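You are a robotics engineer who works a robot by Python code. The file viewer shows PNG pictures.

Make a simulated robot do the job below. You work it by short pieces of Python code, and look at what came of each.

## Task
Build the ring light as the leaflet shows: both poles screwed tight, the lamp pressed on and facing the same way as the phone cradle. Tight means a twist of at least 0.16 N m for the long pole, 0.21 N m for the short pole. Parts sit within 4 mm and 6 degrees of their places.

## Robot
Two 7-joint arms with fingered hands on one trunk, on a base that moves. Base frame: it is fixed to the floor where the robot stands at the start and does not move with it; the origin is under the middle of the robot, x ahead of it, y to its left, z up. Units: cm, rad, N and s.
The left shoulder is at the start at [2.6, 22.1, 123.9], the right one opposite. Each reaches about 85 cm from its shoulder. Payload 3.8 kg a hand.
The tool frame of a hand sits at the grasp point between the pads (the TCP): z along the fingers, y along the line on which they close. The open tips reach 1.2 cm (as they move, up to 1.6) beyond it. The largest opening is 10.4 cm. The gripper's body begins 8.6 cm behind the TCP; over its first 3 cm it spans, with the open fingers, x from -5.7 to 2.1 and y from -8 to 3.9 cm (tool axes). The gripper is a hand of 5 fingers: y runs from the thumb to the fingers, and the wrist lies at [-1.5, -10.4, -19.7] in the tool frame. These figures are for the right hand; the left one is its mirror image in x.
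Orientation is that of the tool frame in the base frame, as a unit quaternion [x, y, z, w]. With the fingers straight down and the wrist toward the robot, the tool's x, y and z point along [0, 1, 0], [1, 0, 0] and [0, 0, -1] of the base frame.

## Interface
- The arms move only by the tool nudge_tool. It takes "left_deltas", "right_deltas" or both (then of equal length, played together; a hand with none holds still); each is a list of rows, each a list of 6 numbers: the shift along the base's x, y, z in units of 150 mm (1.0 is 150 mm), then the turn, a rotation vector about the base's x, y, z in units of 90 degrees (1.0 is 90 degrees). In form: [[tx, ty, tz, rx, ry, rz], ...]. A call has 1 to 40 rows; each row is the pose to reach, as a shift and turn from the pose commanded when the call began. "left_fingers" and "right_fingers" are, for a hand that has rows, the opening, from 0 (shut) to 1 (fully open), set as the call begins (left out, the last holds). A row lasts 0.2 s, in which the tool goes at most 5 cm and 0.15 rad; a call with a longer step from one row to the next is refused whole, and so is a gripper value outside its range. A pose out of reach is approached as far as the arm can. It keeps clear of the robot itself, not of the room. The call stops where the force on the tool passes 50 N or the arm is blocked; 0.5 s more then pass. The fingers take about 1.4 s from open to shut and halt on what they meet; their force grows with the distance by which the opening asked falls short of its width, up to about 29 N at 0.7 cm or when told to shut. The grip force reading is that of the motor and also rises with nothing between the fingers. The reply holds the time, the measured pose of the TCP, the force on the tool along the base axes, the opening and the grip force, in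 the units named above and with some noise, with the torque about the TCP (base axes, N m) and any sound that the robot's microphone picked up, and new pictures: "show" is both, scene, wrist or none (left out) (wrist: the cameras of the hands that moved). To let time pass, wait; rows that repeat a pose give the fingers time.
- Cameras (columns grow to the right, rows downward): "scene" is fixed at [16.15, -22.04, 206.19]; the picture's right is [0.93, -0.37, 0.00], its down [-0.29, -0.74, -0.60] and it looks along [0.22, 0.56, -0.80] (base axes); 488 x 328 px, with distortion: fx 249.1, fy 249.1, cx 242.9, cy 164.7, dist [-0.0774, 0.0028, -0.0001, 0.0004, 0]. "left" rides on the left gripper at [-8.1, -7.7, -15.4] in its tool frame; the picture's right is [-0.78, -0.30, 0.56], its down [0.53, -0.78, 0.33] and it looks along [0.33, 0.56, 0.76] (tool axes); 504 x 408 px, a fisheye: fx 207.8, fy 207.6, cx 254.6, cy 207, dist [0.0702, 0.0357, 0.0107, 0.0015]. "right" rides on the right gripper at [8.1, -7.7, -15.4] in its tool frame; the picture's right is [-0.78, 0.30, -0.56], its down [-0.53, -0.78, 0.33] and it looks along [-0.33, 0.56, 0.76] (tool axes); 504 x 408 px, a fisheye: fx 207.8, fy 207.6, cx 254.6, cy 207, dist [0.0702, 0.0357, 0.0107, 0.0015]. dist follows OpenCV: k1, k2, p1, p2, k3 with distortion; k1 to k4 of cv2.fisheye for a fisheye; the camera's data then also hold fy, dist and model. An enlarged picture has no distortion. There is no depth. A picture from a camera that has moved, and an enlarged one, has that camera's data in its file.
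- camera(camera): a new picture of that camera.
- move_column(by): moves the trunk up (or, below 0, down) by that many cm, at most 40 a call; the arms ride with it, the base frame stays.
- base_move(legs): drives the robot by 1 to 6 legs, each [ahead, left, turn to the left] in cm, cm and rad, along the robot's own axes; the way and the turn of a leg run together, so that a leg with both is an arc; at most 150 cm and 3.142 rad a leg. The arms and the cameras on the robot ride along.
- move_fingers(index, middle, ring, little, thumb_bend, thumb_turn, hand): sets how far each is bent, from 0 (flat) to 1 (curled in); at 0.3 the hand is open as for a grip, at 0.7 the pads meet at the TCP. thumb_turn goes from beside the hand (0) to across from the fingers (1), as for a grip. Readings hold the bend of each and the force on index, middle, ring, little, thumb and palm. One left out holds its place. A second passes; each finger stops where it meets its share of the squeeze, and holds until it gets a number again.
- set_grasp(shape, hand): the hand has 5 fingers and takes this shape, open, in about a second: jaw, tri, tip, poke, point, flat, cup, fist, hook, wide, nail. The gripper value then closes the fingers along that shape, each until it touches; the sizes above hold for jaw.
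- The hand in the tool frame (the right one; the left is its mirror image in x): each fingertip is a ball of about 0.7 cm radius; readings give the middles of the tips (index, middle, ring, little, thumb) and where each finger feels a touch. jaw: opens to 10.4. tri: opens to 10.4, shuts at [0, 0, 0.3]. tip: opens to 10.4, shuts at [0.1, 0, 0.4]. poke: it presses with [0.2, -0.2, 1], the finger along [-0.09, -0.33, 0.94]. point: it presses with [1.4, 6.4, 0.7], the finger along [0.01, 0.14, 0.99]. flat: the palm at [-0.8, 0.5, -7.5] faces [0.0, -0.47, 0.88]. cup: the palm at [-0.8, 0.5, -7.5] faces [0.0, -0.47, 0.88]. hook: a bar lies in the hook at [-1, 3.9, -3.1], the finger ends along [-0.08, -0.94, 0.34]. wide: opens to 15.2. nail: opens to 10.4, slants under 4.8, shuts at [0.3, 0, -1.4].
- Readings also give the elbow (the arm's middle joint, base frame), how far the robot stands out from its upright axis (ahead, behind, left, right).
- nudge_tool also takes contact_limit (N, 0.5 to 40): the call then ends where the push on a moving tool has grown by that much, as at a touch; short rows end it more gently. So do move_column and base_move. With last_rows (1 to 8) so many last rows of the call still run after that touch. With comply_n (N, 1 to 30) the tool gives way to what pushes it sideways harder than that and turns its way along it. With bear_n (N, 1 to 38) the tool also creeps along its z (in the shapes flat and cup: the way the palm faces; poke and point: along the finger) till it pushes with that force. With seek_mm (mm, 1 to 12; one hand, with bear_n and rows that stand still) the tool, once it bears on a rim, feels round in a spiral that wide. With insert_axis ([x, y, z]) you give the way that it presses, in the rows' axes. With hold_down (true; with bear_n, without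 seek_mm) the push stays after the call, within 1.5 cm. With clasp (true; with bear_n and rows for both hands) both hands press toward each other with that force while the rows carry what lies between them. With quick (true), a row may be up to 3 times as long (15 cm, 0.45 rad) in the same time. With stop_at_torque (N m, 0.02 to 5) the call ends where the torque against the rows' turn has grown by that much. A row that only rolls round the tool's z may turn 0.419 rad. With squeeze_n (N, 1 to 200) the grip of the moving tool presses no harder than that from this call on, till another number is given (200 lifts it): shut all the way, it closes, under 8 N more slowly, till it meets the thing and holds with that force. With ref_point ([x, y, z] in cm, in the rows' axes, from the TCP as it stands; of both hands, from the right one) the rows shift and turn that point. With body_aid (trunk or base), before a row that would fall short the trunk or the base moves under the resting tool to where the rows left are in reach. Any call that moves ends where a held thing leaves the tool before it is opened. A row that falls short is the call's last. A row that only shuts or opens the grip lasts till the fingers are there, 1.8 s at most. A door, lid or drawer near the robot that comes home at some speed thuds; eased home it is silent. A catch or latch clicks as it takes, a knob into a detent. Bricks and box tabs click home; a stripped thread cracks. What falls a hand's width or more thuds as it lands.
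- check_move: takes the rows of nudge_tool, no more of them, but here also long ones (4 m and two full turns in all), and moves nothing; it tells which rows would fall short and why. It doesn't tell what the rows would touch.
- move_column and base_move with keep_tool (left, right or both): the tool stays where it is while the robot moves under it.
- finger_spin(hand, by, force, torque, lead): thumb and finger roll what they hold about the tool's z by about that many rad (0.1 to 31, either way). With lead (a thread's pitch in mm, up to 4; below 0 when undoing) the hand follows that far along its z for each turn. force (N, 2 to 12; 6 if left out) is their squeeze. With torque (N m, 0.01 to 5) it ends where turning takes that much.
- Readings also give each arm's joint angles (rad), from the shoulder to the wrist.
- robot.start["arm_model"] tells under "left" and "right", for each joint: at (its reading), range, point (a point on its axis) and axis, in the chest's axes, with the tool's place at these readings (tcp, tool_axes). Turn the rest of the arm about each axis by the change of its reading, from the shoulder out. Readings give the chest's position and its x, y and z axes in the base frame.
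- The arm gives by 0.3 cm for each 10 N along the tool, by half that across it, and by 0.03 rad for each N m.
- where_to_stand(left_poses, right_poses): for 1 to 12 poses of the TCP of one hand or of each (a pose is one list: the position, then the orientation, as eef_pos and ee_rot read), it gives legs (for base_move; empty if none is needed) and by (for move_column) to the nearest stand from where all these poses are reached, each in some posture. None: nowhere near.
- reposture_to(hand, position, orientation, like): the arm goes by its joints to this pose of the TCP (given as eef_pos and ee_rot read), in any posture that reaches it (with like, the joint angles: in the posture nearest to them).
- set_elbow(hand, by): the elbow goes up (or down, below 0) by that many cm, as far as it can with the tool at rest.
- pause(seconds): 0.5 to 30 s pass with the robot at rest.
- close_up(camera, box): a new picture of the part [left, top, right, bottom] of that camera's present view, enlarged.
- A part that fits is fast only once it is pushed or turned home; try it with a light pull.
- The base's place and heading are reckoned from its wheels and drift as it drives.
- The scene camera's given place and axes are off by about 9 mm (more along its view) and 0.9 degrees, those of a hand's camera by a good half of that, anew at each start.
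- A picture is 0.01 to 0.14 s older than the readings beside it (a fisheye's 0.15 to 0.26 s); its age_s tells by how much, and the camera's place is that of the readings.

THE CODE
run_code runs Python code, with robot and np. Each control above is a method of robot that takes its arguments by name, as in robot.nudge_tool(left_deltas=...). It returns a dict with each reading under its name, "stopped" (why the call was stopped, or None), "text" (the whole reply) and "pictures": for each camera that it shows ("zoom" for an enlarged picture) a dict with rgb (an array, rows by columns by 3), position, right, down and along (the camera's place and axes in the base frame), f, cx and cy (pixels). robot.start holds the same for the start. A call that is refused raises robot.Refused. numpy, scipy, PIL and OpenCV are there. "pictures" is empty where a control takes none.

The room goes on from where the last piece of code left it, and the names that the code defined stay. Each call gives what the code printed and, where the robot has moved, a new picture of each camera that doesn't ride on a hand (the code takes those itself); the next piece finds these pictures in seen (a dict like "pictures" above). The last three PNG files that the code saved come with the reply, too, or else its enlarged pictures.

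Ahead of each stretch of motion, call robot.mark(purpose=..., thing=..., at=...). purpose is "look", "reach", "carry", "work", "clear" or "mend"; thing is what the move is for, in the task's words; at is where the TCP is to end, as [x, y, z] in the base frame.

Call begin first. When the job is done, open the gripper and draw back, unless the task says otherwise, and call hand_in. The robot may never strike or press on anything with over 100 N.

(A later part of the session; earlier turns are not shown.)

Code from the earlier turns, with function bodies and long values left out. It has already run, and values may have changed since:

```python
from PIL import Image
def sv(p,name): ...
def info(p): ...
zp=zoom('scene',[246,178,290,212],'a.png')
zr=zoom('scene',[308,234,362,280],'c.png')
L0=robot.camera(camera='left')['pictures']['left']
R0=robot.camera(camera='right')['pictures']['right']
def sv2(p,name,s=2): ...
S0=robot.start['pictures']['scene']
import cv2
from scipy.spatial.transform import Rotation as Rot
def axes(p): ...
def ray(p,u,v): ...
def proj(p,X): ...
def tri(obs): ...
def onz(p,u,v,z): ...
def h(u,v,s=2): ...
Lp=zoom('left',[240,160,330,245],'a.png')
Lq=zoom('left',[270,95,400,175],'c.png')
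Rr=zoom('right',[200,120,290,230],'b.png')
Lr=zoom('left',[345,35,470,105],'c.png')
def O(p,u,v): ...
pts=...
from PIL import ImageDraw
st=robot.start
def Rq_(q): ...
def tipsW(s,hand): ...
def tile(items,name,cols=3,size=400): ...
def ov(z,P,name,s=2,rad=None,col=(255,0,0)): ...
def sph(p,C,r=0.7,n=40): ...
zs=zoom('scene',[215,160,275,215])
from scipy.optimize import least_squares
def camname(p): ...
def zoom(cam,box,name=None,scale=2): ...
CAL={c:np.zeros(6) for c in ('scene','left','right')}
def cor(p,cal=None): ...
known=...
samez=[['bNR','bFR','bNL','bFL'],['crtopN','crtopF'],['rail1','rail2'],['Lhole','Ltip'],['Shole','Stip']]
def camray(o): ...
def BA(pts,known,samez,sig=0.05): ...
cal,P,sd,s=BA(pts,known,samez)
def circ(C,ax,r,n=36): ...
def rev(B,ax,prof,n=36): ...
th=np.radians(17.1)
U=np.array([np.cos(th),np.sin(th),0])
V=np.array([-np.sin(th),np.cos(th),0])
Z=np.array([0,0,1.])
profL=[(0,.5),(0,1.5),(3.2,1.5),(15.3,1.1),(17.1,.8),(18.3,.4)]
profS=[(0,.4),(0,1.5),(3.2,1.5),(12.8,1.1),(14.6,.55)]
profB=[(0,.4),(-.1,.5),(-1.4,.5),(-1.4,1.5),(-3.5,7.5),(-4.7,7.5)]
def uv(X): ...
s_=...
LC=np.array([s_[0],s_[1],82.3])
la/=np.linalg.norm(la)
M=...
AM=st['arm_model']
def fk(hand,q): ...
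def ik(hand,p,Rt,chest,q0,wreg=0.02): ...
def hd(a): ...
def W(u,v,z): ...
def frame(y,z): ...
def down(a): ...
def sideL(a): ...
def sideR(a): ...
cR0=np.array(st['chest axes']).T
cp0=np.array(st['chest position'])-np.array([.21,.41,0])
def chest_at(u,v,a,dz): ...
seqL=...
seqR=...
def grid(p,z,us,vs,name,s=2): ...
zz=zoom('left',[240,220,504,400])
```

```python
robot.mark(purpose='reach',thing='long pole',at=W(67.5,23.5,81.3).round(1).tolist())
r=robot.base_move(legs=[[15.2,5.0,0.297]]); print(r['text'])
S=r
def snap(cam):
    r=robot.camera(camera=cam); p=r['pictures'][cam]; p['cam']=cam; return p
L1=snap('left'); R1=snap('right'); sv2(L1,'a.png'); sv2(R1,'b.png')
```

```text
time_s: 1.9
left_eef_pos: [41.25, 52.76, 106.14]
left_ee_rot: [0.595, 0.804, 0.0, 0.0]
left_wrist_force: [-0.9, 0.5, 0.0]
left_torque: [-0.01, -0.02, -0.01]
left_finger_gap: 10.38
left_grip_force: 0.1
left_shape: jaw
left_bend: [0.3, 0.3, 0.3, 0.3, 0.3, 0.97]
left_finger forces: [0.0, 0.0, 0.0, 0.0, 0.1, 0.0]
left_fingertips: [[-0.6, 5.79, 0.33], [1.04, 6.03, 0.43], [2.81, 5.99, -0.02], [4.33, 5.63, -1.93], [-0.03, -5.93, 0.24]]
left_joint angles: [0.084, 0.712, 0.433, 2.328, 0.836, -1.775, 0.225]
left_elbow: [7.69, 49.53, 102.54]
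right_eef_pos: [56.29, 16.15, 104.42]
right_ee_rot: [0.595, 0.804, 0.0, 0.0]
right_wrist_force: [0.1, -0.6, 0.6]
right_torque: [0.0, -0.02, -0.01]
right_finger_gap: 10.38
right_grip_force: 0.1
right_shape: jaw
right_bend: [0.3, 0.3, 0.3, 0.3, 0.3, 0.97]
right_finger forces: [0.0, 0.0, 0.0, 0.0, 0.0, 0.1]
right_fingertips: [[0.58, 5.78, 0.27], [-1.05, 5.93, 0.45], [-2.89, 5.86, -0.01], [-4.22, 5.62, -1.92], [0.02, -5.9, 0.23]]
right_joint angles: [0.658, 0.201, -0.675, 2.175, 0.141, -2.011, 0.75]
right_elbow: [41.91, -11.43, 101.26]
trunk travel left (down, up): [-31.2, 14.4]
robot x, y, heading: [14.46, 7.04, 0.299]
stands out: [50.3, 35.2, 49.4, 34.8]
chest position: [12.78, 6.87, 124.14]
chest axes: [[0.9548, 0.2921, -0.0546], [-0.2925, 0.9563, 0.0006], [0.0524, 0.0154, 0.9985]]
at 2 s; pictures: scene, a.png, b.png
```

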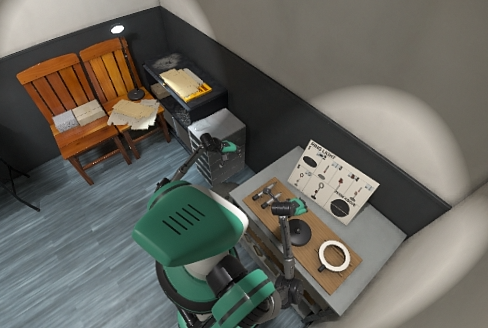

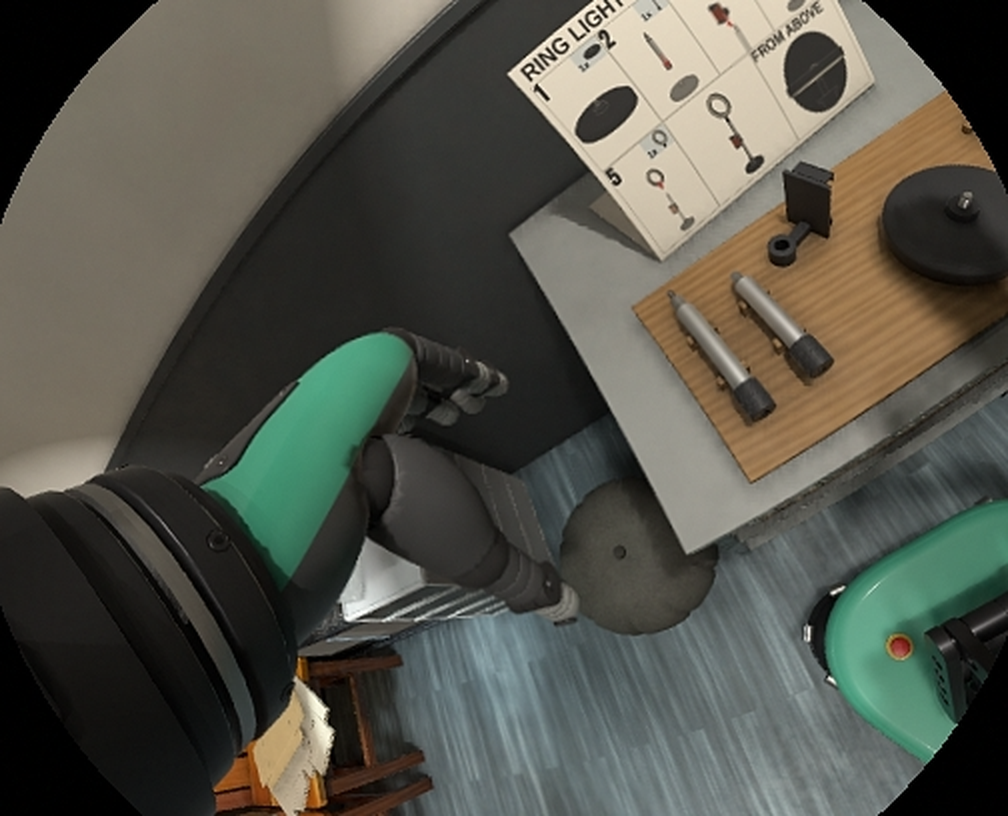

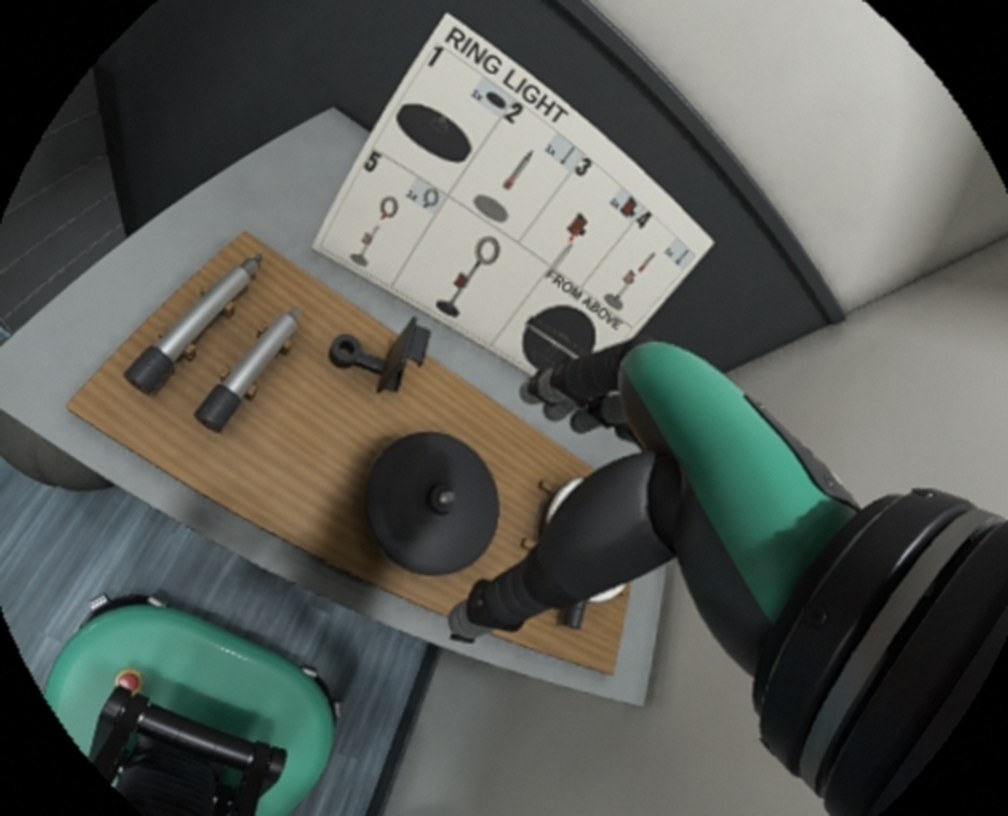

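```python
SZ={'scene':(488,328),'left':(504,408),'right':(504,408)}
def look(cam,X,hw,size=400,base=None,up=Z):
    """virtual upright pinhole view centred on X, half width hw cm; nominal (uncorrected) pose kept in 'nom'"""
    b=base or snap(cam); bc=cor(b); X=np.array(X,float)
    o=bc['position']; al=X-o; dist=np.linalg.norm(al); al/=dist
    ri=np.cross(al,up)
    if np.linalg.norm(ri)<0.15: ri=np.cross(al,U)
    ri/=np.linalg.norm(ri); dn=np.cross(al,ri)
    cs=[X+hw*(a*ri+c*dn) for a in (-1,0,1) for c in (-1,0,1)]
    q=proj(bc,cs); lo=q.min(0)-1; hi=q.max(0)+1; w,hh=SZ[cam]
    box=[int(max(0,lo[0])),int(max(0,lo[1])),int(min(w,hi[0]+1)),int(min(hh,hi[1]+1))]
    z=zoom(cam,box); zc=cor(z)
    f=size/2/hw*dist; c=(size-1)/2
    g=(np.arange(size)-c)/f; gx,gy=np.meshgrid(g,g)
    D=al+gx[...,None]*ri+gy[...,None]*dn
    m=proj(zc,zc['position']+D.reshape(-1,3)).reshape(size,size,2).astype(np.float32)
    img=cv2.remap(np.asarray(z['rgb']).astype(np.uint8),m[...,0],m[...,1],cv2.INTER_CUBIC)
    return {'rgb':img,'position':zc['position'],'right':ri,'down':dn,'along':al,'f':f,'cx':c,'cy':c,'src':z,'srcc':zc,'cam':cam}
def back(v,u,w_):
    o,d=ray(v,u,w_); a,b=proj(v['srcc'],o+d*30)[0]; return (v['src'],a,b)
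def show(vs,name,cols=4,pts3=None,cross=True,gamma=0.75,labels=None):
    size=vs[0]['rgb'].shape[0]; rows=(len(vs)+cols-1)//cols; im=Image.new('RGB',(min(cols,len(vs))*size,rows*size))
    for i,v in enumerate(vs):
        t=Image.fromarray((255*(v['rgb']/255.)**gamma).astype(np.uint8)); d=ImageDraw.Draw(t); c=v['cx']
        if cross:
            for a,b in ((1,0),(-1,0),(0,1),(0,-1)): d.line([c+a*5,c+b*5,c+a*14,c+b*14],fill=(0,255,0))
        if pts3 is not None:
            for x,y in proj(v,pts3): d.ellipse([x-.8,y-.8,x+.8,y+.8],fill=(255,0,0))
        d.text((3,3),f"{i} {v['cam']} {labels[i] if labels else ''}",fill=(255,255,0))
        im.paste(t,((i%cols)*size,(i//cols)*size))
    im.save(name)
kl=['Lhole','Shole','stud','crring','bNL','bFL','crtopN','crtopF','crbotN','leafBL','Ltip','Stip']
vl=[look('left',P[k],2.2,250,L1) for k in kl]; show(vl,'a.png',labels=kl)
kr=['Lhole','Shole','stud','crring','bNL','bFL','crtopN','crtopF','crbotN','leafBL','bNR','rail1']
vr=[look('right',P[k],2.2,250,R1) for k in kr]; show(vr,'b.png',labels=kr)
```

```text
at 2 s; pictures: a.png, b.png
```

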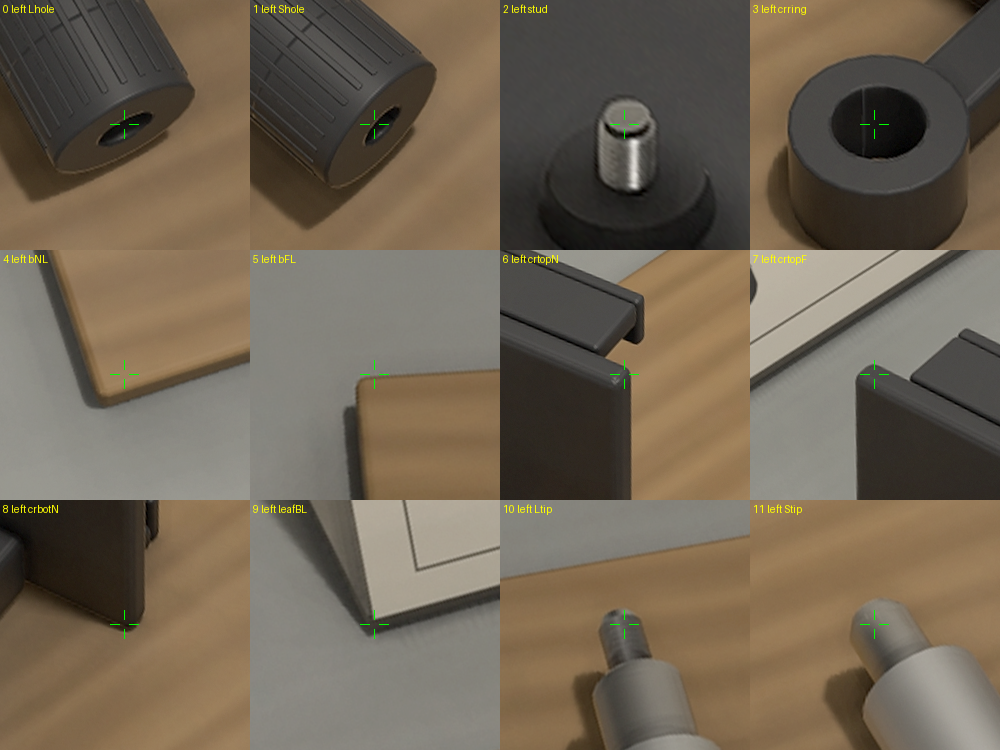

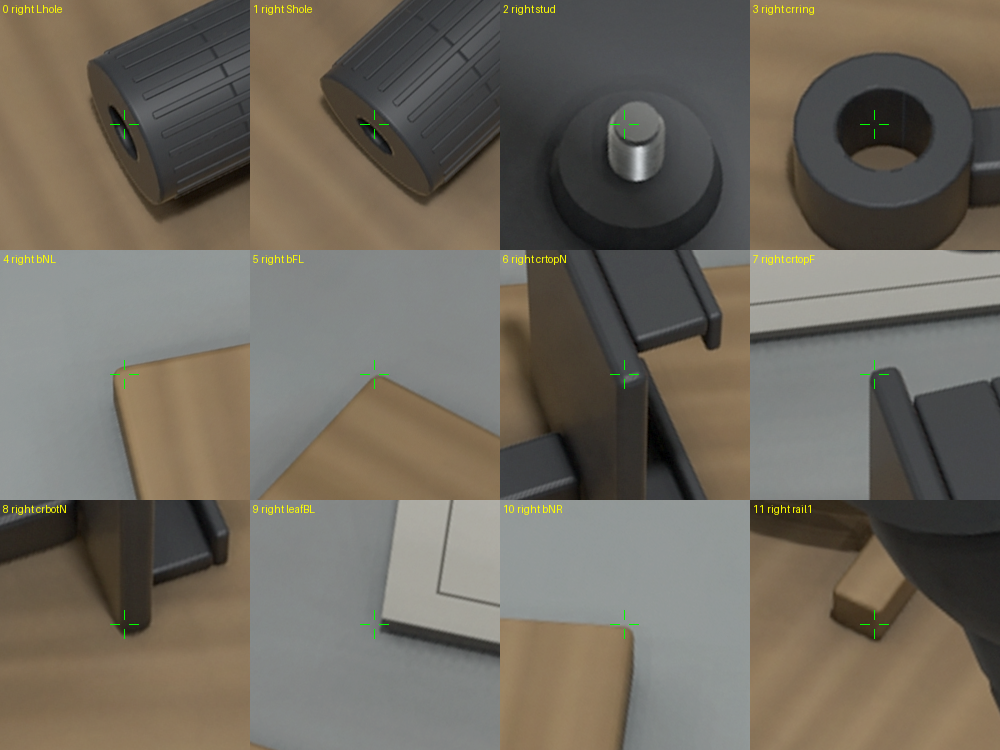

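```python
def pick(vs,i,x,y,cols=4):
    s=vs[0]['rgb'].shape[0]; return back(vs[i],x-(i%cols)*s,y-(i//cols)*s)
for k in pts:
    for o in pts[k]: o[0]['ep']=0
for o,X in known: o[0]['ep']=0
for k,(x,y) in {'Lhole':(125,129),'Shole':(382,126),'stud':(627,116),'crring':(879,122),'crtopN':(620,376),'crtopF':(866,372),'leafBL':(373,618),'bNL':(103,394),'bFL':(360,380),'Stip':(876,618)}.items(): pts[k].append(pick(vl,kl.index(k),x,y))
for k,(x,y) in {'Lhole':(122,132),'Shole':(374,136),'stud':(636,122),'crring':(885,130),'crtopN':(629,376),'crtopF':(882,372),'leafBL':(381,618),'bNL':(115,370),'bFL':(377,376),'bNR':(632,628),'rail1':(880,620)}.items(): pts[k].append(pick(vr,kr.index(k),x,y))
def BA(pts,known,samez,sig=0.05):
    names=list(pts); obs=[(i,o[0].get('ep',1) or (o[0]['cam']=='scene'))+camray(o) for i,k in enumerate(names) for o in pts[k]]; kn=[(X,o[0]['cam']=='scene')+camray(o) for o,X in known]
    cams=['scene','left','right']
    x0=np.concatenate([np.concatenate([CAL[c] for c in cams]),np.zeros(4)]+[tri([(cor(o[0]),)+o[1:] for o in pts[k]])[0] for k in names])
    def res(x):
        cal={c:x[6*i:6*i+6] for i,c in enumerate(cams)}; Rm={c:Rot.from_rotvec(cal[c][:3]).as_matrix() for c in cams}; e=x[18:22]; P=x[22:].reshape(-1,3); r=[]
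        Re=Rot.from_rotvec([0,0,e[3]]).as_matrix()
        def one(X,c,o,A,d,s):
            v=Rm[c].T@(A@(X-o)-cal[c][3:]); return (v-d*(v@d))/s
        for i,new,c,o,A,d in obs: r+=list(one(P[i] if new else Re@P[i]+e[:3],c,o,A,d,sig*(1.5 if c=='scene' else 1)*(2 if names[i][0]=='b' else 1)))
        for X,sc,c,o,A,d in kn: r+=list(one(X,c,o,A,d,0.4 if sc else 0.2))
        for c in cams:
            k=1 if c=='scene' else .55
            r+=list(cal[c][:3]/np.radians(.6*k))+list(cal[c][3:]/(.6*k))
        r+=list(e/np.array([.5,.5,.07,.01]))
        for g in samez:
            z=np.array([P[names.index(k)][2] for k in g]); r+=list((z-z.mean())/0.07)
        return np.array(r)
    s=least_squares(res,x0,loss='soft_l1',f_scale=2)
    cov=np.linalg.inv(s.jac.T@s.jac); sd=np.sqrt(np.diag(cov))
    cal={c:s.x[6*i:6*i+6] for i,c in enumerate(cams)}
    for i,c in enumerate(cams): print(c,np.degrees(cal[c][:3]).round(2),cal[c][3:].round(2),'sd',np.degrees(sd[6*i:6*i+3]).round(2),sd[6*i+3:6*i+6].round(2))
    print('epoch',s.x[18:22].round(3),'cost',round(s.cost,1))
    return cal,{k:s.x[22+3*i:25+3*i] for i,k in enumerate(names)},sd,s
cal,P,sd,s=BA(pts,known,samez); CAL.update(cal)
for i,k in enumerate(P): print(k,uv(P[k]),sd[22+3*i:25+3*i].round(2))
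```

```text
scene [ 0.4   1.06 -0.23] [0.18 0.24 0.39] sd [0.18 0.21 0.19] [0.5  0.45 0.52]
left [-0.39 -0.35  0.14] [-0.27  0.16 -0.62] sd [0.19 0.15 0.14] [0.11 0.11 0.18]
right [-0.05  0.04  0.4 ] [-0.17  0.06  0.25] sd [0.16 0.16 0.14] [0.1  0.09 0.18]
epoch [ 0.109  0.073 -0.011  0.001] cost 49.0
Lhole [59.75 23.49 81.05] [0.16 0.11 0.34]
Shole [60.25 16.44 81.05] [0.17 0.09 0.34]
stud [65.2  -6.03 83.83] [0.22 0.13 0.32]
crring [74.71  9.95 80.92] [0.25 0.1  0.34]
lamphole [ 58.66 -26.86  81.15] [0.25 0.24 0.35]
bNR [ 55.23 -37.98  78.96] [0.28 0.34 0.37]
bFR [ 81.07 -38.01  78.94] [0.42 0.3  0.37]
Ltip [78.11 23.45 81.05] [0.27 0.17 0.35]
Stip [75.01 16.46 80.97] [0.25 0.11 0.34]
crtopN [73.25  4.51 86.76] [0.24 0.09 0.31]
crtopF [78.4   5.83 86.75] [0.27 0.1  0.31]
crbotN [73.39  4.55 78.81] [0.26 0.11 0.37]
rail1 [ 65.56 -17.97  79.94] [0.25 0.19 0.35]
rail2 [ 73.55 -17.98  79.98] [0.3  0.18 0.35]
leafBL [85.44 21.16 78.01] [0.3  0.15 0.37]
bNL [55.3  27.96 78.94] [0.16 0.14 0.37]
bFL [81.34 28.06 78.92] [0.28 0.19 0.37]
at 2 s; pictures: none, as the robot has not moved
```

```python
from scipy.interpolate import PchipInterpolator
from scipy.spatial.transform import RotationSpline, Slerp
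def pose(hand,s=None):
    s=s or S; return np.array(s[hand+'_eef_pos'],float),Rq_(s[hand+'_ee_rot'])
def dense(start,wps,N=600,vp=4.0,vr=0.13):
    ps=[start[0]]+[np.array(w[0],float) for w in wps]; Rs=[start[1]]+[w[1] for w in wps]
    d=[max(np.linalg.norm(ps[i+1]-ps[i])/vp,Rot.from_matrix(Rs[i+1]@Rs[i].T).magnitude()/vr,1e-3) for i in range(len(wps))]
    t=np.r_[0,np.cumsum(d)]; tt=np.linspace(0,t[-1],N)
    Pp=PchipInterpolator(t,np.array(ps))(tt) if len(wps)>1 else np.linspace(ps[0],ps[1],N)
    Rr_=Slerp(t,Rot.from_matrix(np.array(Rs)))(tt)
    c=np.maximum(np.linalg.norm(np.diff(Pp,axis=0),axis=1)/vp,(Rr_[1:]*Rr_[:-1].inv()).magnitude()/vr)+1e-9
    return Pp,Rr_,np.r_[0,np.cumsum(c)]
def ease(n):
    v=np.ones(n)
    if n>=4: v[0]=.55; v[-1]=.4; v[-2]=.8
    return np.cumsum(v)/v.sum(),v.sum()
def nrows(c):
    n=1
    while ease(n)[1]<c[-1]: n+=1
    return n
def mkrows(start,D,n):
    Pp,Rr_,c=D; s=ease(n)[0]*c[-1]; rows=[]; sl=Slerp(c,Rr_)
    for x in np.minimum(s,c[-1]):
        p=np.array([np.interp(x,c,Pp[:,k]) for k in range(3)])
        rv=(sl(x)*Rot.from_matrix(start[1]).inv()).as_rotvec()
        rows.append(np.r_[(p-start[0])/15,rv/(np.pi/2)].round(5).tolist())
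    return rows
def plan(left=None,right=None,vp=4.0,vr=0.13,n=None):
    Ds={k:dense(pose(k),w,vp=vp,vr=vr) for k,w in (('left',left),('right',right)) if w}
    n=n or max(nrows(D[2]) for D in Ds.values())
    return {k+'_deltas':mkrows(pose(k),D,n) for k,D in Ds.items()}
def rep(r,hands=('left','right')):
    print('t',r['time_s'],'stopped:',r['stopped'])
    for k in hands:
        p,Rm=pose(k,r); T=np.array([U,V,Z])
        print(k,'uvz',uv(p),'y',(T@Rm[:,1]).round(3),'z',(T@Rm[:,2]).round(3),'F',(T@np.array(r[k+'_wrist_force'])).round(1),'T',(T@np.array(r[k+'_torque'])).round(2),'gap',r[k+'_finger_gap'],'grip',r[k+'_grip_force'])
        print('   ff',r[k+'_finger forces'],'tips',r[k+'_fingertips'],'q',r[k+'_joint angles'],'el',uv(np.array(r[k+'_elbow'])))
    std=('time_s','left_','right_','trunk travel','robot x','stands out','chest ')
    for l in r['text'].split('\n'):
        if not l.startswith(std) or 'touch' in l or 'mean' in l: print('  >',l)
def go(hands=None,**kw):
    global S
    r=robot.nudge_tool(**kw); S=r
    rep(r,hands or [k for k in ('left','right') if k+'_deltas' in kw]); return r
def mark(purpose,thing,p): robot.mark(purpose=purpose,thing=thing,at=np.round(p,1).tolist())
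pg=W(69.1,23.47,86.0)
Rwait=(W(62,-21,97),down(45))
pl=plan(left=[(W(66.5,26,93),down(72)),(pg,down(90))],right=[(W(60,-12,103),down(22)),Rwait])
print(len(pl['left_deltas'])); print(robot.check_move(**pl)['text'])
```

```text
14
every row is in reach
left fingertips at the last pose, as now bent (base frame): [[58.2, 48.5, 85.7], [56.5, 48.1, 85.6], [54.9, 47.7, 86.0], [53.5, 47.0, 87.9], [61.0, 37.1, 85.8]]
right fingertips at the last pose, as now bent (base frame): [[67.8, 3.7, 96.7], [69.3, 3.0, 96.6], [70.8, 2.2, 97.0], [72.1, 1.3, 98.9], [62.8, -6.9, 96.8]]
at 2 s; pictures: scene
```

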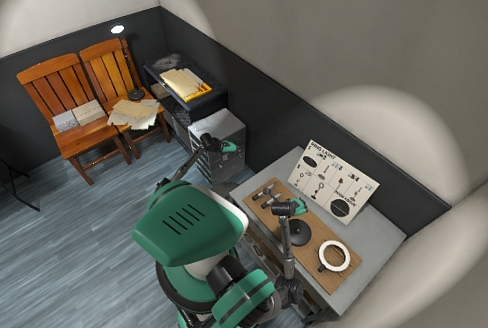

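```python
mark('reach','long pole',W(69.1,23.47,81.3))
pl=plan(left=[(W(66.5,26,93),down(72)),(pg,down(90))])
go(**pl,left_fingers=0.5)
L2=snap('left'); R2=snap('right'); sv2(L2,'a.png')
tl=tipsW(S,'left'); print([uv(t) for t in tl])
M=np.vstack([rev(P['Lhole'],U,profL)]+[sph(cor(L2),c,.6,20) for c in tl])
v1=look('left',W(68,23.5,83),8,600,L2); v2=look('right',W(68,23.5,83),8,600,R2)
show([v1,v2],'b.png',pts3=M)
```

```text
t 5.4 stopped: None
left uvz [69.25 23.46 86.03] y [-0.003  1.    -0.004] z [-0.001 -0.004 -1.   ] F [-0.1 -0.3  0.5] T [ 0.01 -0.02  0.  ] gap 5.31 grip 0.0
   ff [0.1, 0.1, 0.0, 0.1, 0.0, 0.0] tips [[-0.58, 3.43, 0.43], [1.09, 3.38, 0.4], [2.68, 3.34, 0.02], [4.29, 3.47, -1.22], [0.04, -3.3, 0.32]] q [0.981, 0.374, -1.094, 1.244, 0.442, -1.969, 2.206] el [ 42.06  33.12 107.77]
  > left joints allow a turn about the tool's z of: [3.84, -1.047]
[array([69.82, 26.89, 85.59]), array([68.15, 26.84, 85.62]), array([66.56, 26.8 , 86.  ]), array([64.95, 26.93, 87.24]), array([69.22, 20.16, 85.72])]
at 5 s; pictures: scene, a.png, b.png
```

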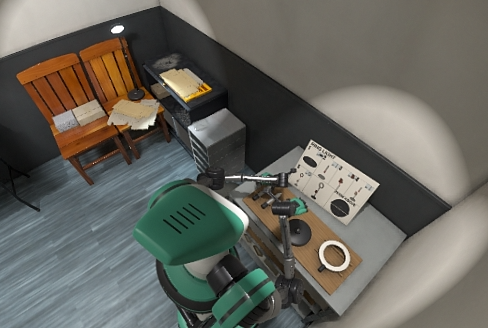

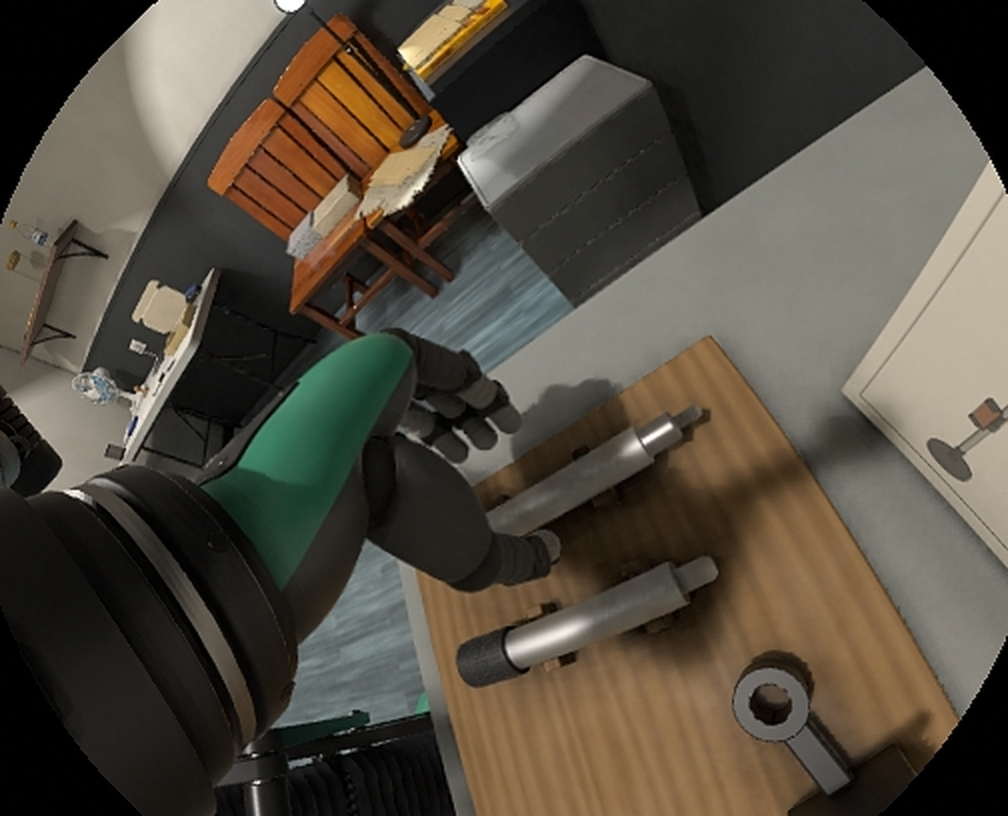

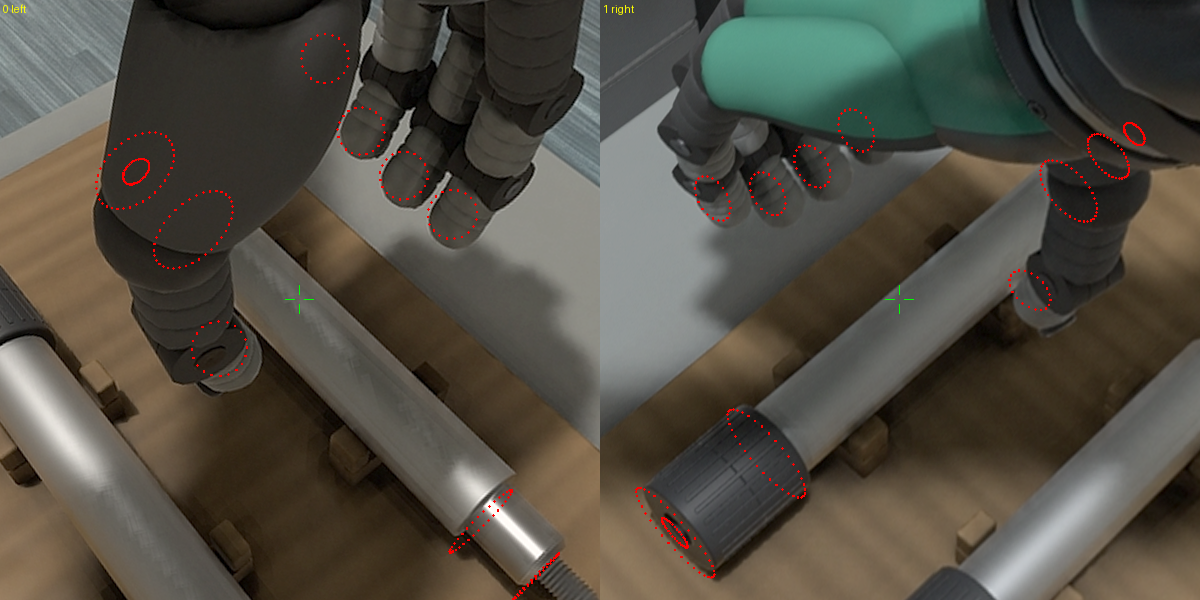

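```python
kl=['crring','bFL','leafBL','Ltip','Stip','Shole']
vl=[look('left',P[k],2.2,250,L2) for k in kl]
vl+=[look('left',W(71.0,15.0,81),2.2,250,L2),look('left',W(65.1,15.0,81),2.2,250,L2)]
vl+=[look('right',W(71.0,15.0,81),2.2,250,R2),look('right',W(65.1,15.0,81),2.2,250,R2),look('right',W(65.1,22.0,81),2.2,250,R2),look('left',W(71,22.0,81),2.2,250,L2)]
show(vl,'a.png')
```

```text
at 5 s; pictures: a.png
```

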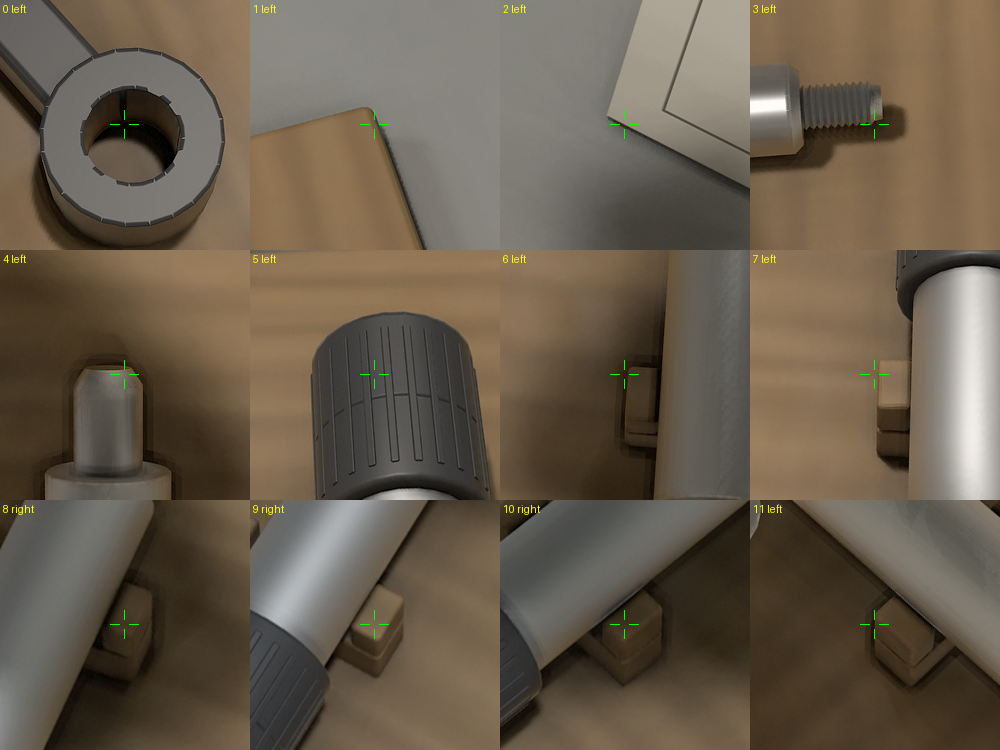

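```python
for k,(x,y) in {'crring':(132,135),'bFL':(369,108),'leafBL':(608,116),'Ltip':(882,103),'Stip':(108,370)}.items(): pts[k].append(pick(vl,kl.index(k),x,y))
pts['rA']=[pick(vl,7,895,383),pick(vl,9,378,616),O(Lp,642,363)]
pts['rB']=[pick(vl,11,905,625),O(Lp,278,450),O(zp,521,234)]
pts['rC']=[pick(vl,10,633,622),O(Lp,424,602),O(zp,375,339)]
pts['rD']=[pick(vl,6,642,394),O(Lp,476,228),O(zp,681,391)]
samez.append(['rA','rB','rC','rD'])
known=[k for i,k in enumerate(known) if i not in (3,8)]
cal,P,sd,s=BA(pts,known,samez); CAL.update(cal)
for i,k in enumerate(P): print(k,uv(P[k]),sd[22+3*i:25+3*i].round(2))
M=np.vstack([rev(P['Lhole'],P['Ltip']-P['Lhole'],profL),rev(P['Shole'],P['Stip']-P['Shole'],profS)]+[sph(cor(L2),c,.6,20) for c in tl])
v1=look('left',W(70,21.5,83),9,600,L2); v2=look('right',W(68,21.5,83),9,600,R2)
show([v1,v2],'b.png',pts3=M)
```

```text
scene [ 0.49  1.01 -0.32] [0.17 0.36 0.46] sd [0.18 0.18 0.19] [0.47 0.45 0.35]
left [-0.31 -0.47  0.  ] [-0.29  0.35 -0.71] sd [0.13 0.13 0.14] [0.11 0.09 0.1 ]
right [0.09 0.03 0.35] [-0.24  0.06  0.09] sd [0.15 0.13 0.13] [0.1  0.09 0.13]
epoch [0.095 0.064 0.013 0.001] cost 55.4
Lhole [59.68 23.62 81.17] [0.06 0.06 0.16]
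Shole [60.18 16.58 81.19] [0.08 0.07 0.15]
stud [65.16 -5.85 83.98] [0.13 0.1  0.16]
crring [74.62 10.12 81.11] [0.1  0.07 0.15]
lamphole [ 58.67 -26.67  81.3 ] [0.2  0.16 0.2 ]
bNR [ 55.25 -37.74  79.15] [0.24 0.22 0.19]
bFR [ 81.07 -37.77  79.14] [0.29 0.19 0.19]
Ltip [78.14 23.7  81.12] [0.08 0.07 0.16]
Stip [74.97 16.62 81.1 ] [0.08 0.06 0.15]
crtopN [73.17  4.68 86.93] [0.11 0.07 0.15]
crtopF [78.32  6.01 86.92] [0.12 0.08 0.15]
crbotN [73.33  4.72 79.  ] [0.14 0.09 0.19]
rail1 [ 65.54 -17.77  80.12] [0.17 0.13 0.18]
rail2 [ 73.53 -17.77  80.16] [0.19 0.13 0.18]
leafBL [85.27 21.32 78.27] [0.09 0.07 0.18]
bNL [55.21 28.05 79.13] [0.09 0.1  0.19]
bFL [81.21 28.21 79.11] [0.09 0.1  0.18]
rA [65.2  15.2  81.01] [0.08 0.06 0.14]
rB [71.24 22.23 80.94] [0.07 0.06 0.14]
rC [65.22 22.19 80.95] [0.08 0.07 0.15]
rD [71.22 15.21 80.94] [0.09 0.06 0.14]
at 5 s; pictures: b.png
```

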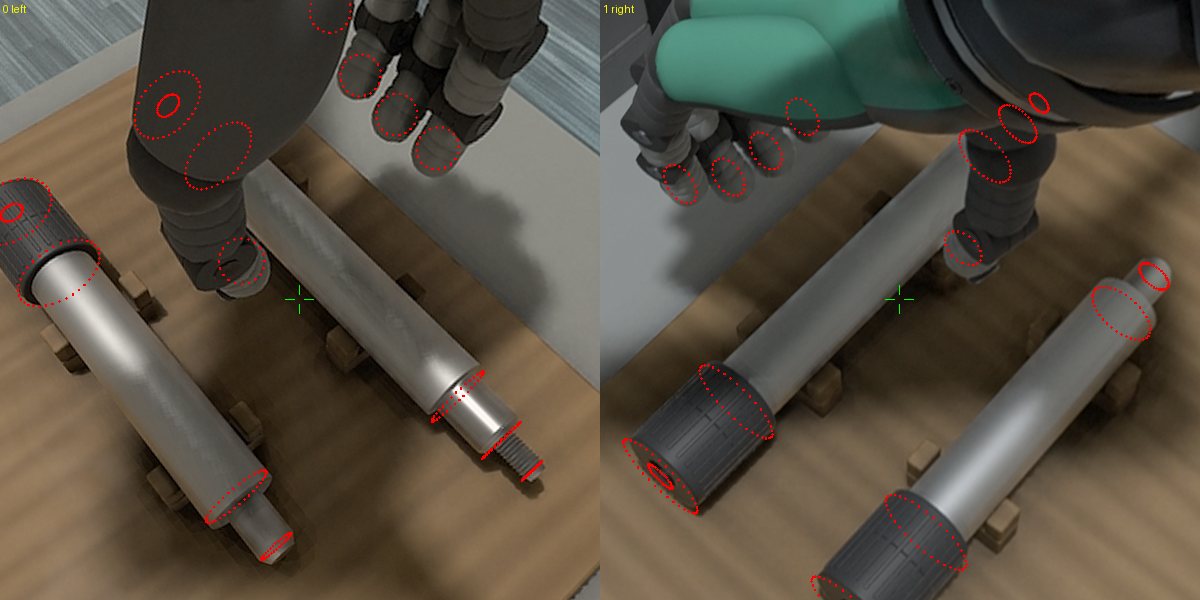

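```python
g=W(69.2,23.64,81.35)
mark('reach','long pole',g)
go(**plan(left=[(g,down(90))],vp=2.0),contact_limit=8)
if not S['stopped']:
    go(left_deltas=[[0]*6],left_fingers=0.0)
L3=snap('left'); R3=snap('right')
M=np.vstack([rev(P['Lhole'],P['Ltip']-P['Lhole'],profL)])
show([look('left',W(70,23.6,82),10,600,L3),look('right',W(68,23.6,82),10,600,R3)],'b.png',pts3=M)
```

```text
t 7.7 stopped: None
left uvz [69.28 23.55 81.17] y [-0.003  1.     0.002] z [ 0.002  0.002 -1.   ] F [-0.2  0.4  0.2] T [-0.01  0.   -0.04] gap 5.31 grip 0.2
   ff [0.0, 0.0, 0.0, 0.1, 0.0, 0.1] tips [[-0.58, 3.43, 0.43], [1.09, 3.38, 0.4], [2.68, 3.34, 0.02], [4.29, 3.47, -1.22], [0.04, -3.3, 0.32]] q [0.932, 0.332, -1.115, 1.133, 0.398, -1.859, 2.218] el [ 41.32  31.98 106.43]
  > left joints allow a turn about the tool's z of: [2.094, -0.698]
t 10.1 stopped: None
left uvz [69.09 23.78 81.26] y [0.001 1.    0.004] z [ 0.001  0.004 -1.   ] F [-2.6  2.1  2.1] T [-0.    0.05 -0.08] gap 1.2 grip 28.9
   ff [18.1, 6.5, 4.6, 1.8, 24.8, 0.0] tips [[-0.98, 1.11, 0.47], [1.13, 1.29, 0.35], [2.69, 1.53, -0.02], [4.35, 0.98, -1.31], [-0.13, -1.41, 0.22]] q [0.932, 0.337, -1.115, 1.138, 0.398, -1.862, 2.213] el [ 41.57  31.89 106.68]
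  > left_mean force: [-0.52, 1.48, 0.16]
  > left_touch: [[-1.05, 0.93, 0.16], [1.07, 0.87, 0.01], [2.66, 1.01, -0.09], [4.3, 0.75, -0.73], [-0.16, -1.11, -0.11]]
  > right_mean force: [0.12, 0.09, 0.09]
  > left joints allow a turn about the tool's z of: [2.094, -0.698]
at 10 s; pictures: scene, b.png
```

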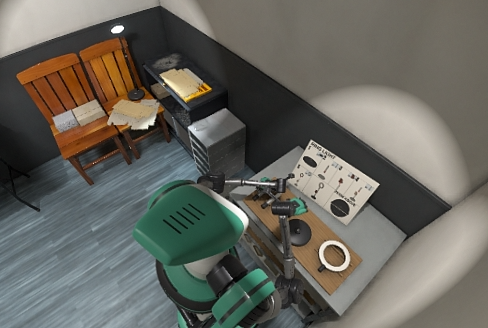

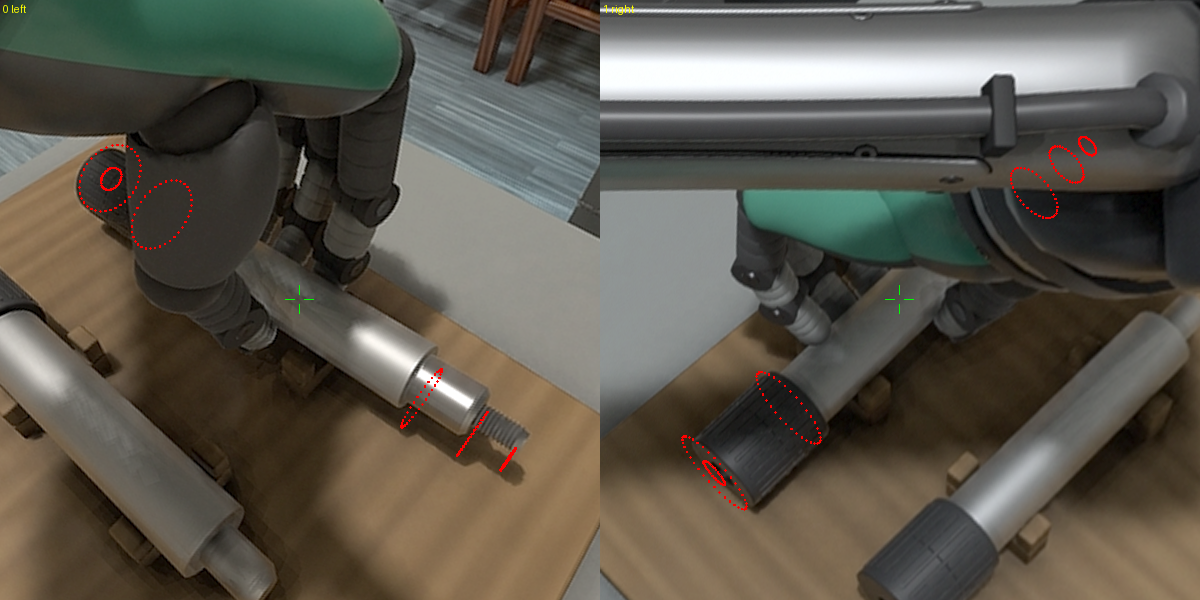

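```python
mark('carry','long pole',W(65.2,-5.9,96))
go(hands=['left','right'],**plan(left=[(W(69.1,23.7,84),down(90)),(W(68.5,23.3,89),down(90))],vp=2.5))
L4=snap('left'); R4=snap('right')
print(L4['position'],snap('left')['position'],R4['position'],R3['position'],R2['position'],R1['position'])
pL,RL=pose('left')
show([look('left',pL,10,600,L4),look('right',pL,10,600,R4)],'b.png')
```

```text
t 11.6 stopped: None
left uvz [68.62 23.17 88.96] y [ 0.001  1.    -0.002] z [ 0.002 -0.002 -1.   ] F [-0.   0.5 -1.5] T [-0.01  0.01  0.03] gap 0.28 grip 28.9
   ff [9.1, 0.0, 3.3, 1.9, 12.2, 0.0] tips [[-0.65, 0.26, 0.35], [1.12, 0.29, 0.07], [2.74, 1.16, -0.13], [4.22, 0.63, -1.38], [0.15, -0.18, -0.15]] q [1.086, 0.438, -1.21, 1.339, 0.599, -2.011, 2.281] el [ 42.83  35.18 110.66]
right uvz [ 58.72  -1.13 104.31] y [ 1.    -0.002 -0.002] z [-0.002 -0.001 -1.   ] F [-0.5  0.9 -0.1] T [ 0.01 -0.03  0.01] gap 10.38 grip 0.1
   ff [0.0, 0.0, 0.0, 0.0, 0.0, 0.0] tips [[0.58, 5.78, 0.27], [-1.05, 5.93, 0.45], [-2.89, 5.86, -0.01], [-4.22, 5.62, -1.92], [0.02, -5.9, 0.23]] q [0.658, 0.201, -0.675, 2.175, 0.141, -2.011, 0.75] el [ 36.7  -23.25 101.26]
  > left_touch: [[-0.82, 1.53, -3.78], -, [2.79, 0.54, -0.13], [3.99, 0.28, -1.13], [0.34, -0.83, -2.16]]
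  > left joints allow a turn about the tool's z of: [4.363, -0.873]
[ 68.91  37.37 104.34] [ 68.91  37.37 104.34] [ 46.89  21.79 119.81] [ 46.92  21.75 119.87] [ 46.91  21.79 119.87] [ 46.74  21.67 119.83]
at 12 s; pictures: scene, b.png
```

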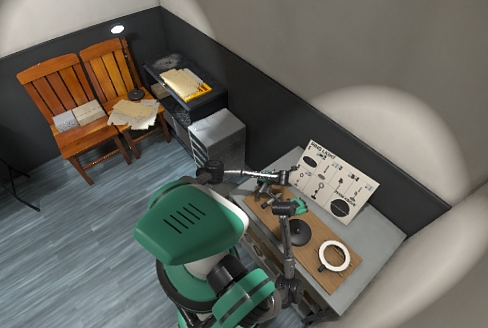

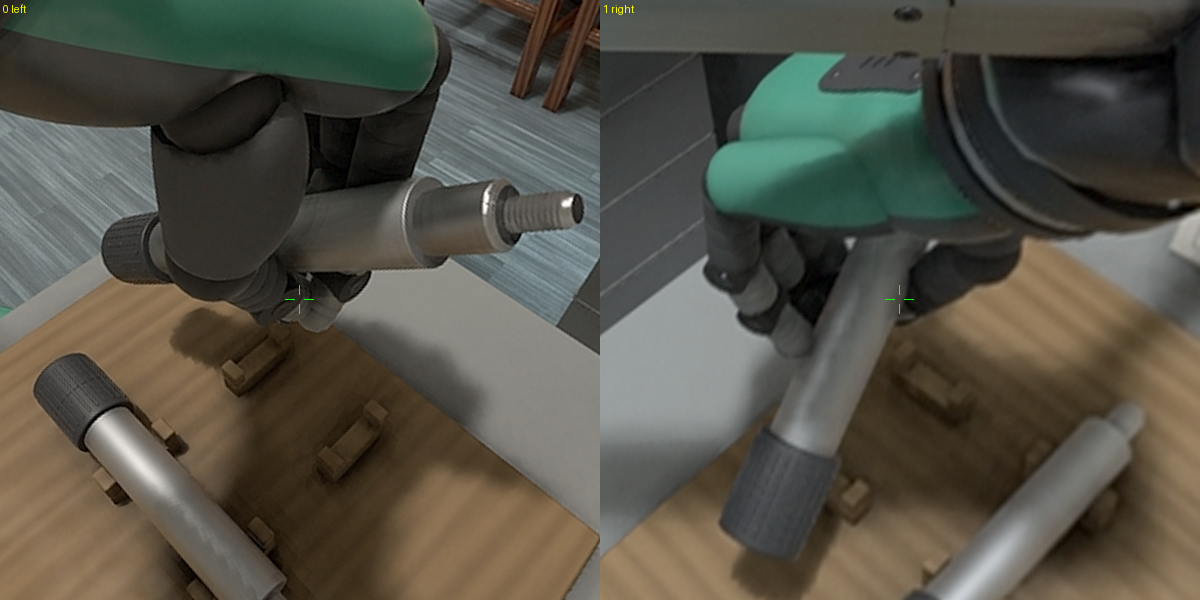

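```python
S4=snap('scene')
guessT=pL+RL@np.array([-8,0.3,-6.5]); guessH=pL+RL@np.array([8,-0.5,2.5])
vs=[look('left',guessT,4,400,L4),look('left',guessH,4,400,L4),look('right',guessH,4,400,R4),look('right',guessT,4,400,R4),look('scene',guessT,5,400,S4),look('scene',guessH,5,400,S4)]
show(vs,'a.png',cols=3)
```

```text
at 12 s; pictures: a.png
```

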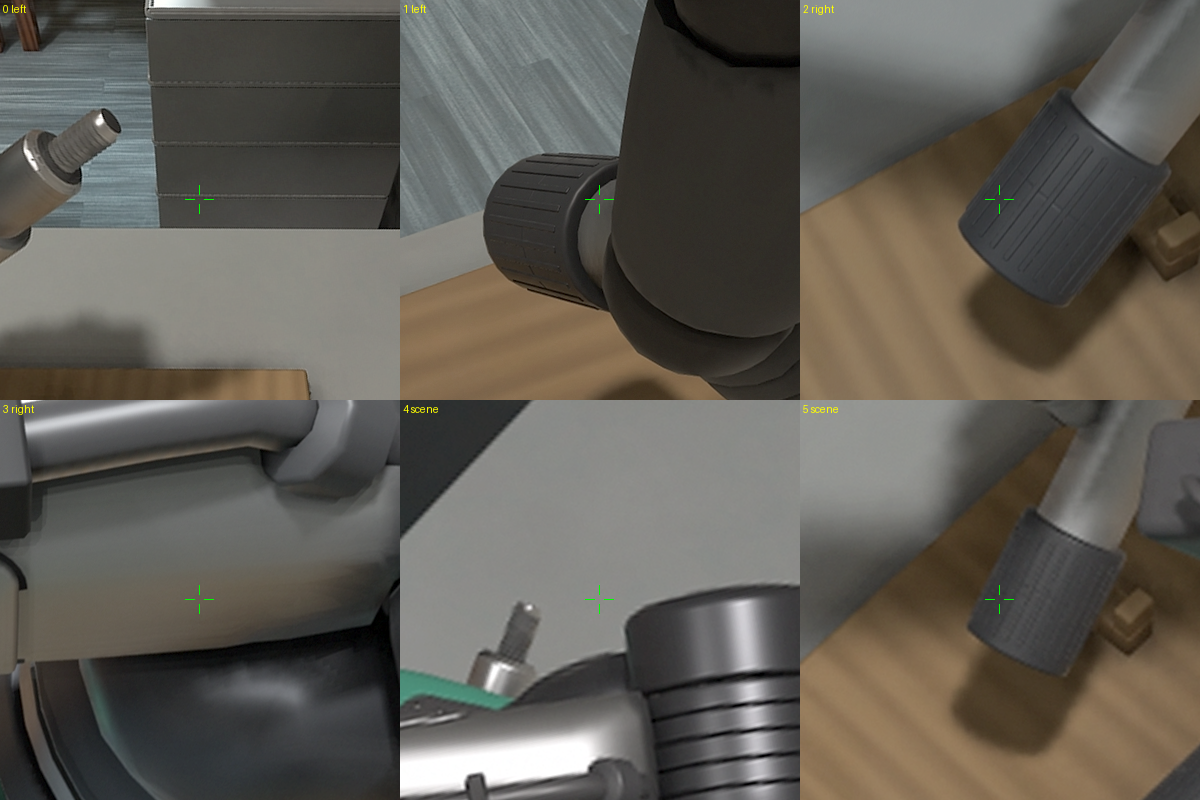

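```python
def tv(vs,L,cols=3):
    s=vs[0]['rgb'].shape[0]
    return tri([(vs[i],x-(i%cols)*s,y-(i//cols)*s) for i,x,y in L])
T_,e1=tv(vs,[(0,110,121),(4,527,606)]); H_,e2=tv(vs,[(2,1011,267),(5,1017,651),(1,532,220)])
print(uv(T_),e1,uv(H_),e2,np.linalg.norm(T_-H_))
ax=(T_-H_)/np.linalg.norm(T_-H_)
print('tool',RL.T@(H_-pL),RL.T@(T_-pL),RL.T@ax)
profL=[(0,.5),(0,1.5),(3.2,1.5),(15.1,1.1),(17.0,.8),(18.45,.3)]
show(vs,'a.png',cols=3,pts3=rev(H_,ax,profL))
```

```text
[74.78 24.39 96.61] [0.11, 0.11] [60.1  21.47 85.95] [0.06, 0.08, 0.06] 18.37854227510365
tool [ 8.52072188 -1.70172436  3.00015761] [-6.17790844  1.20852213 -7.64181346] [-0.79977128  0.15835023 -0.57904326]
at 12 s; pictures: a.png
```

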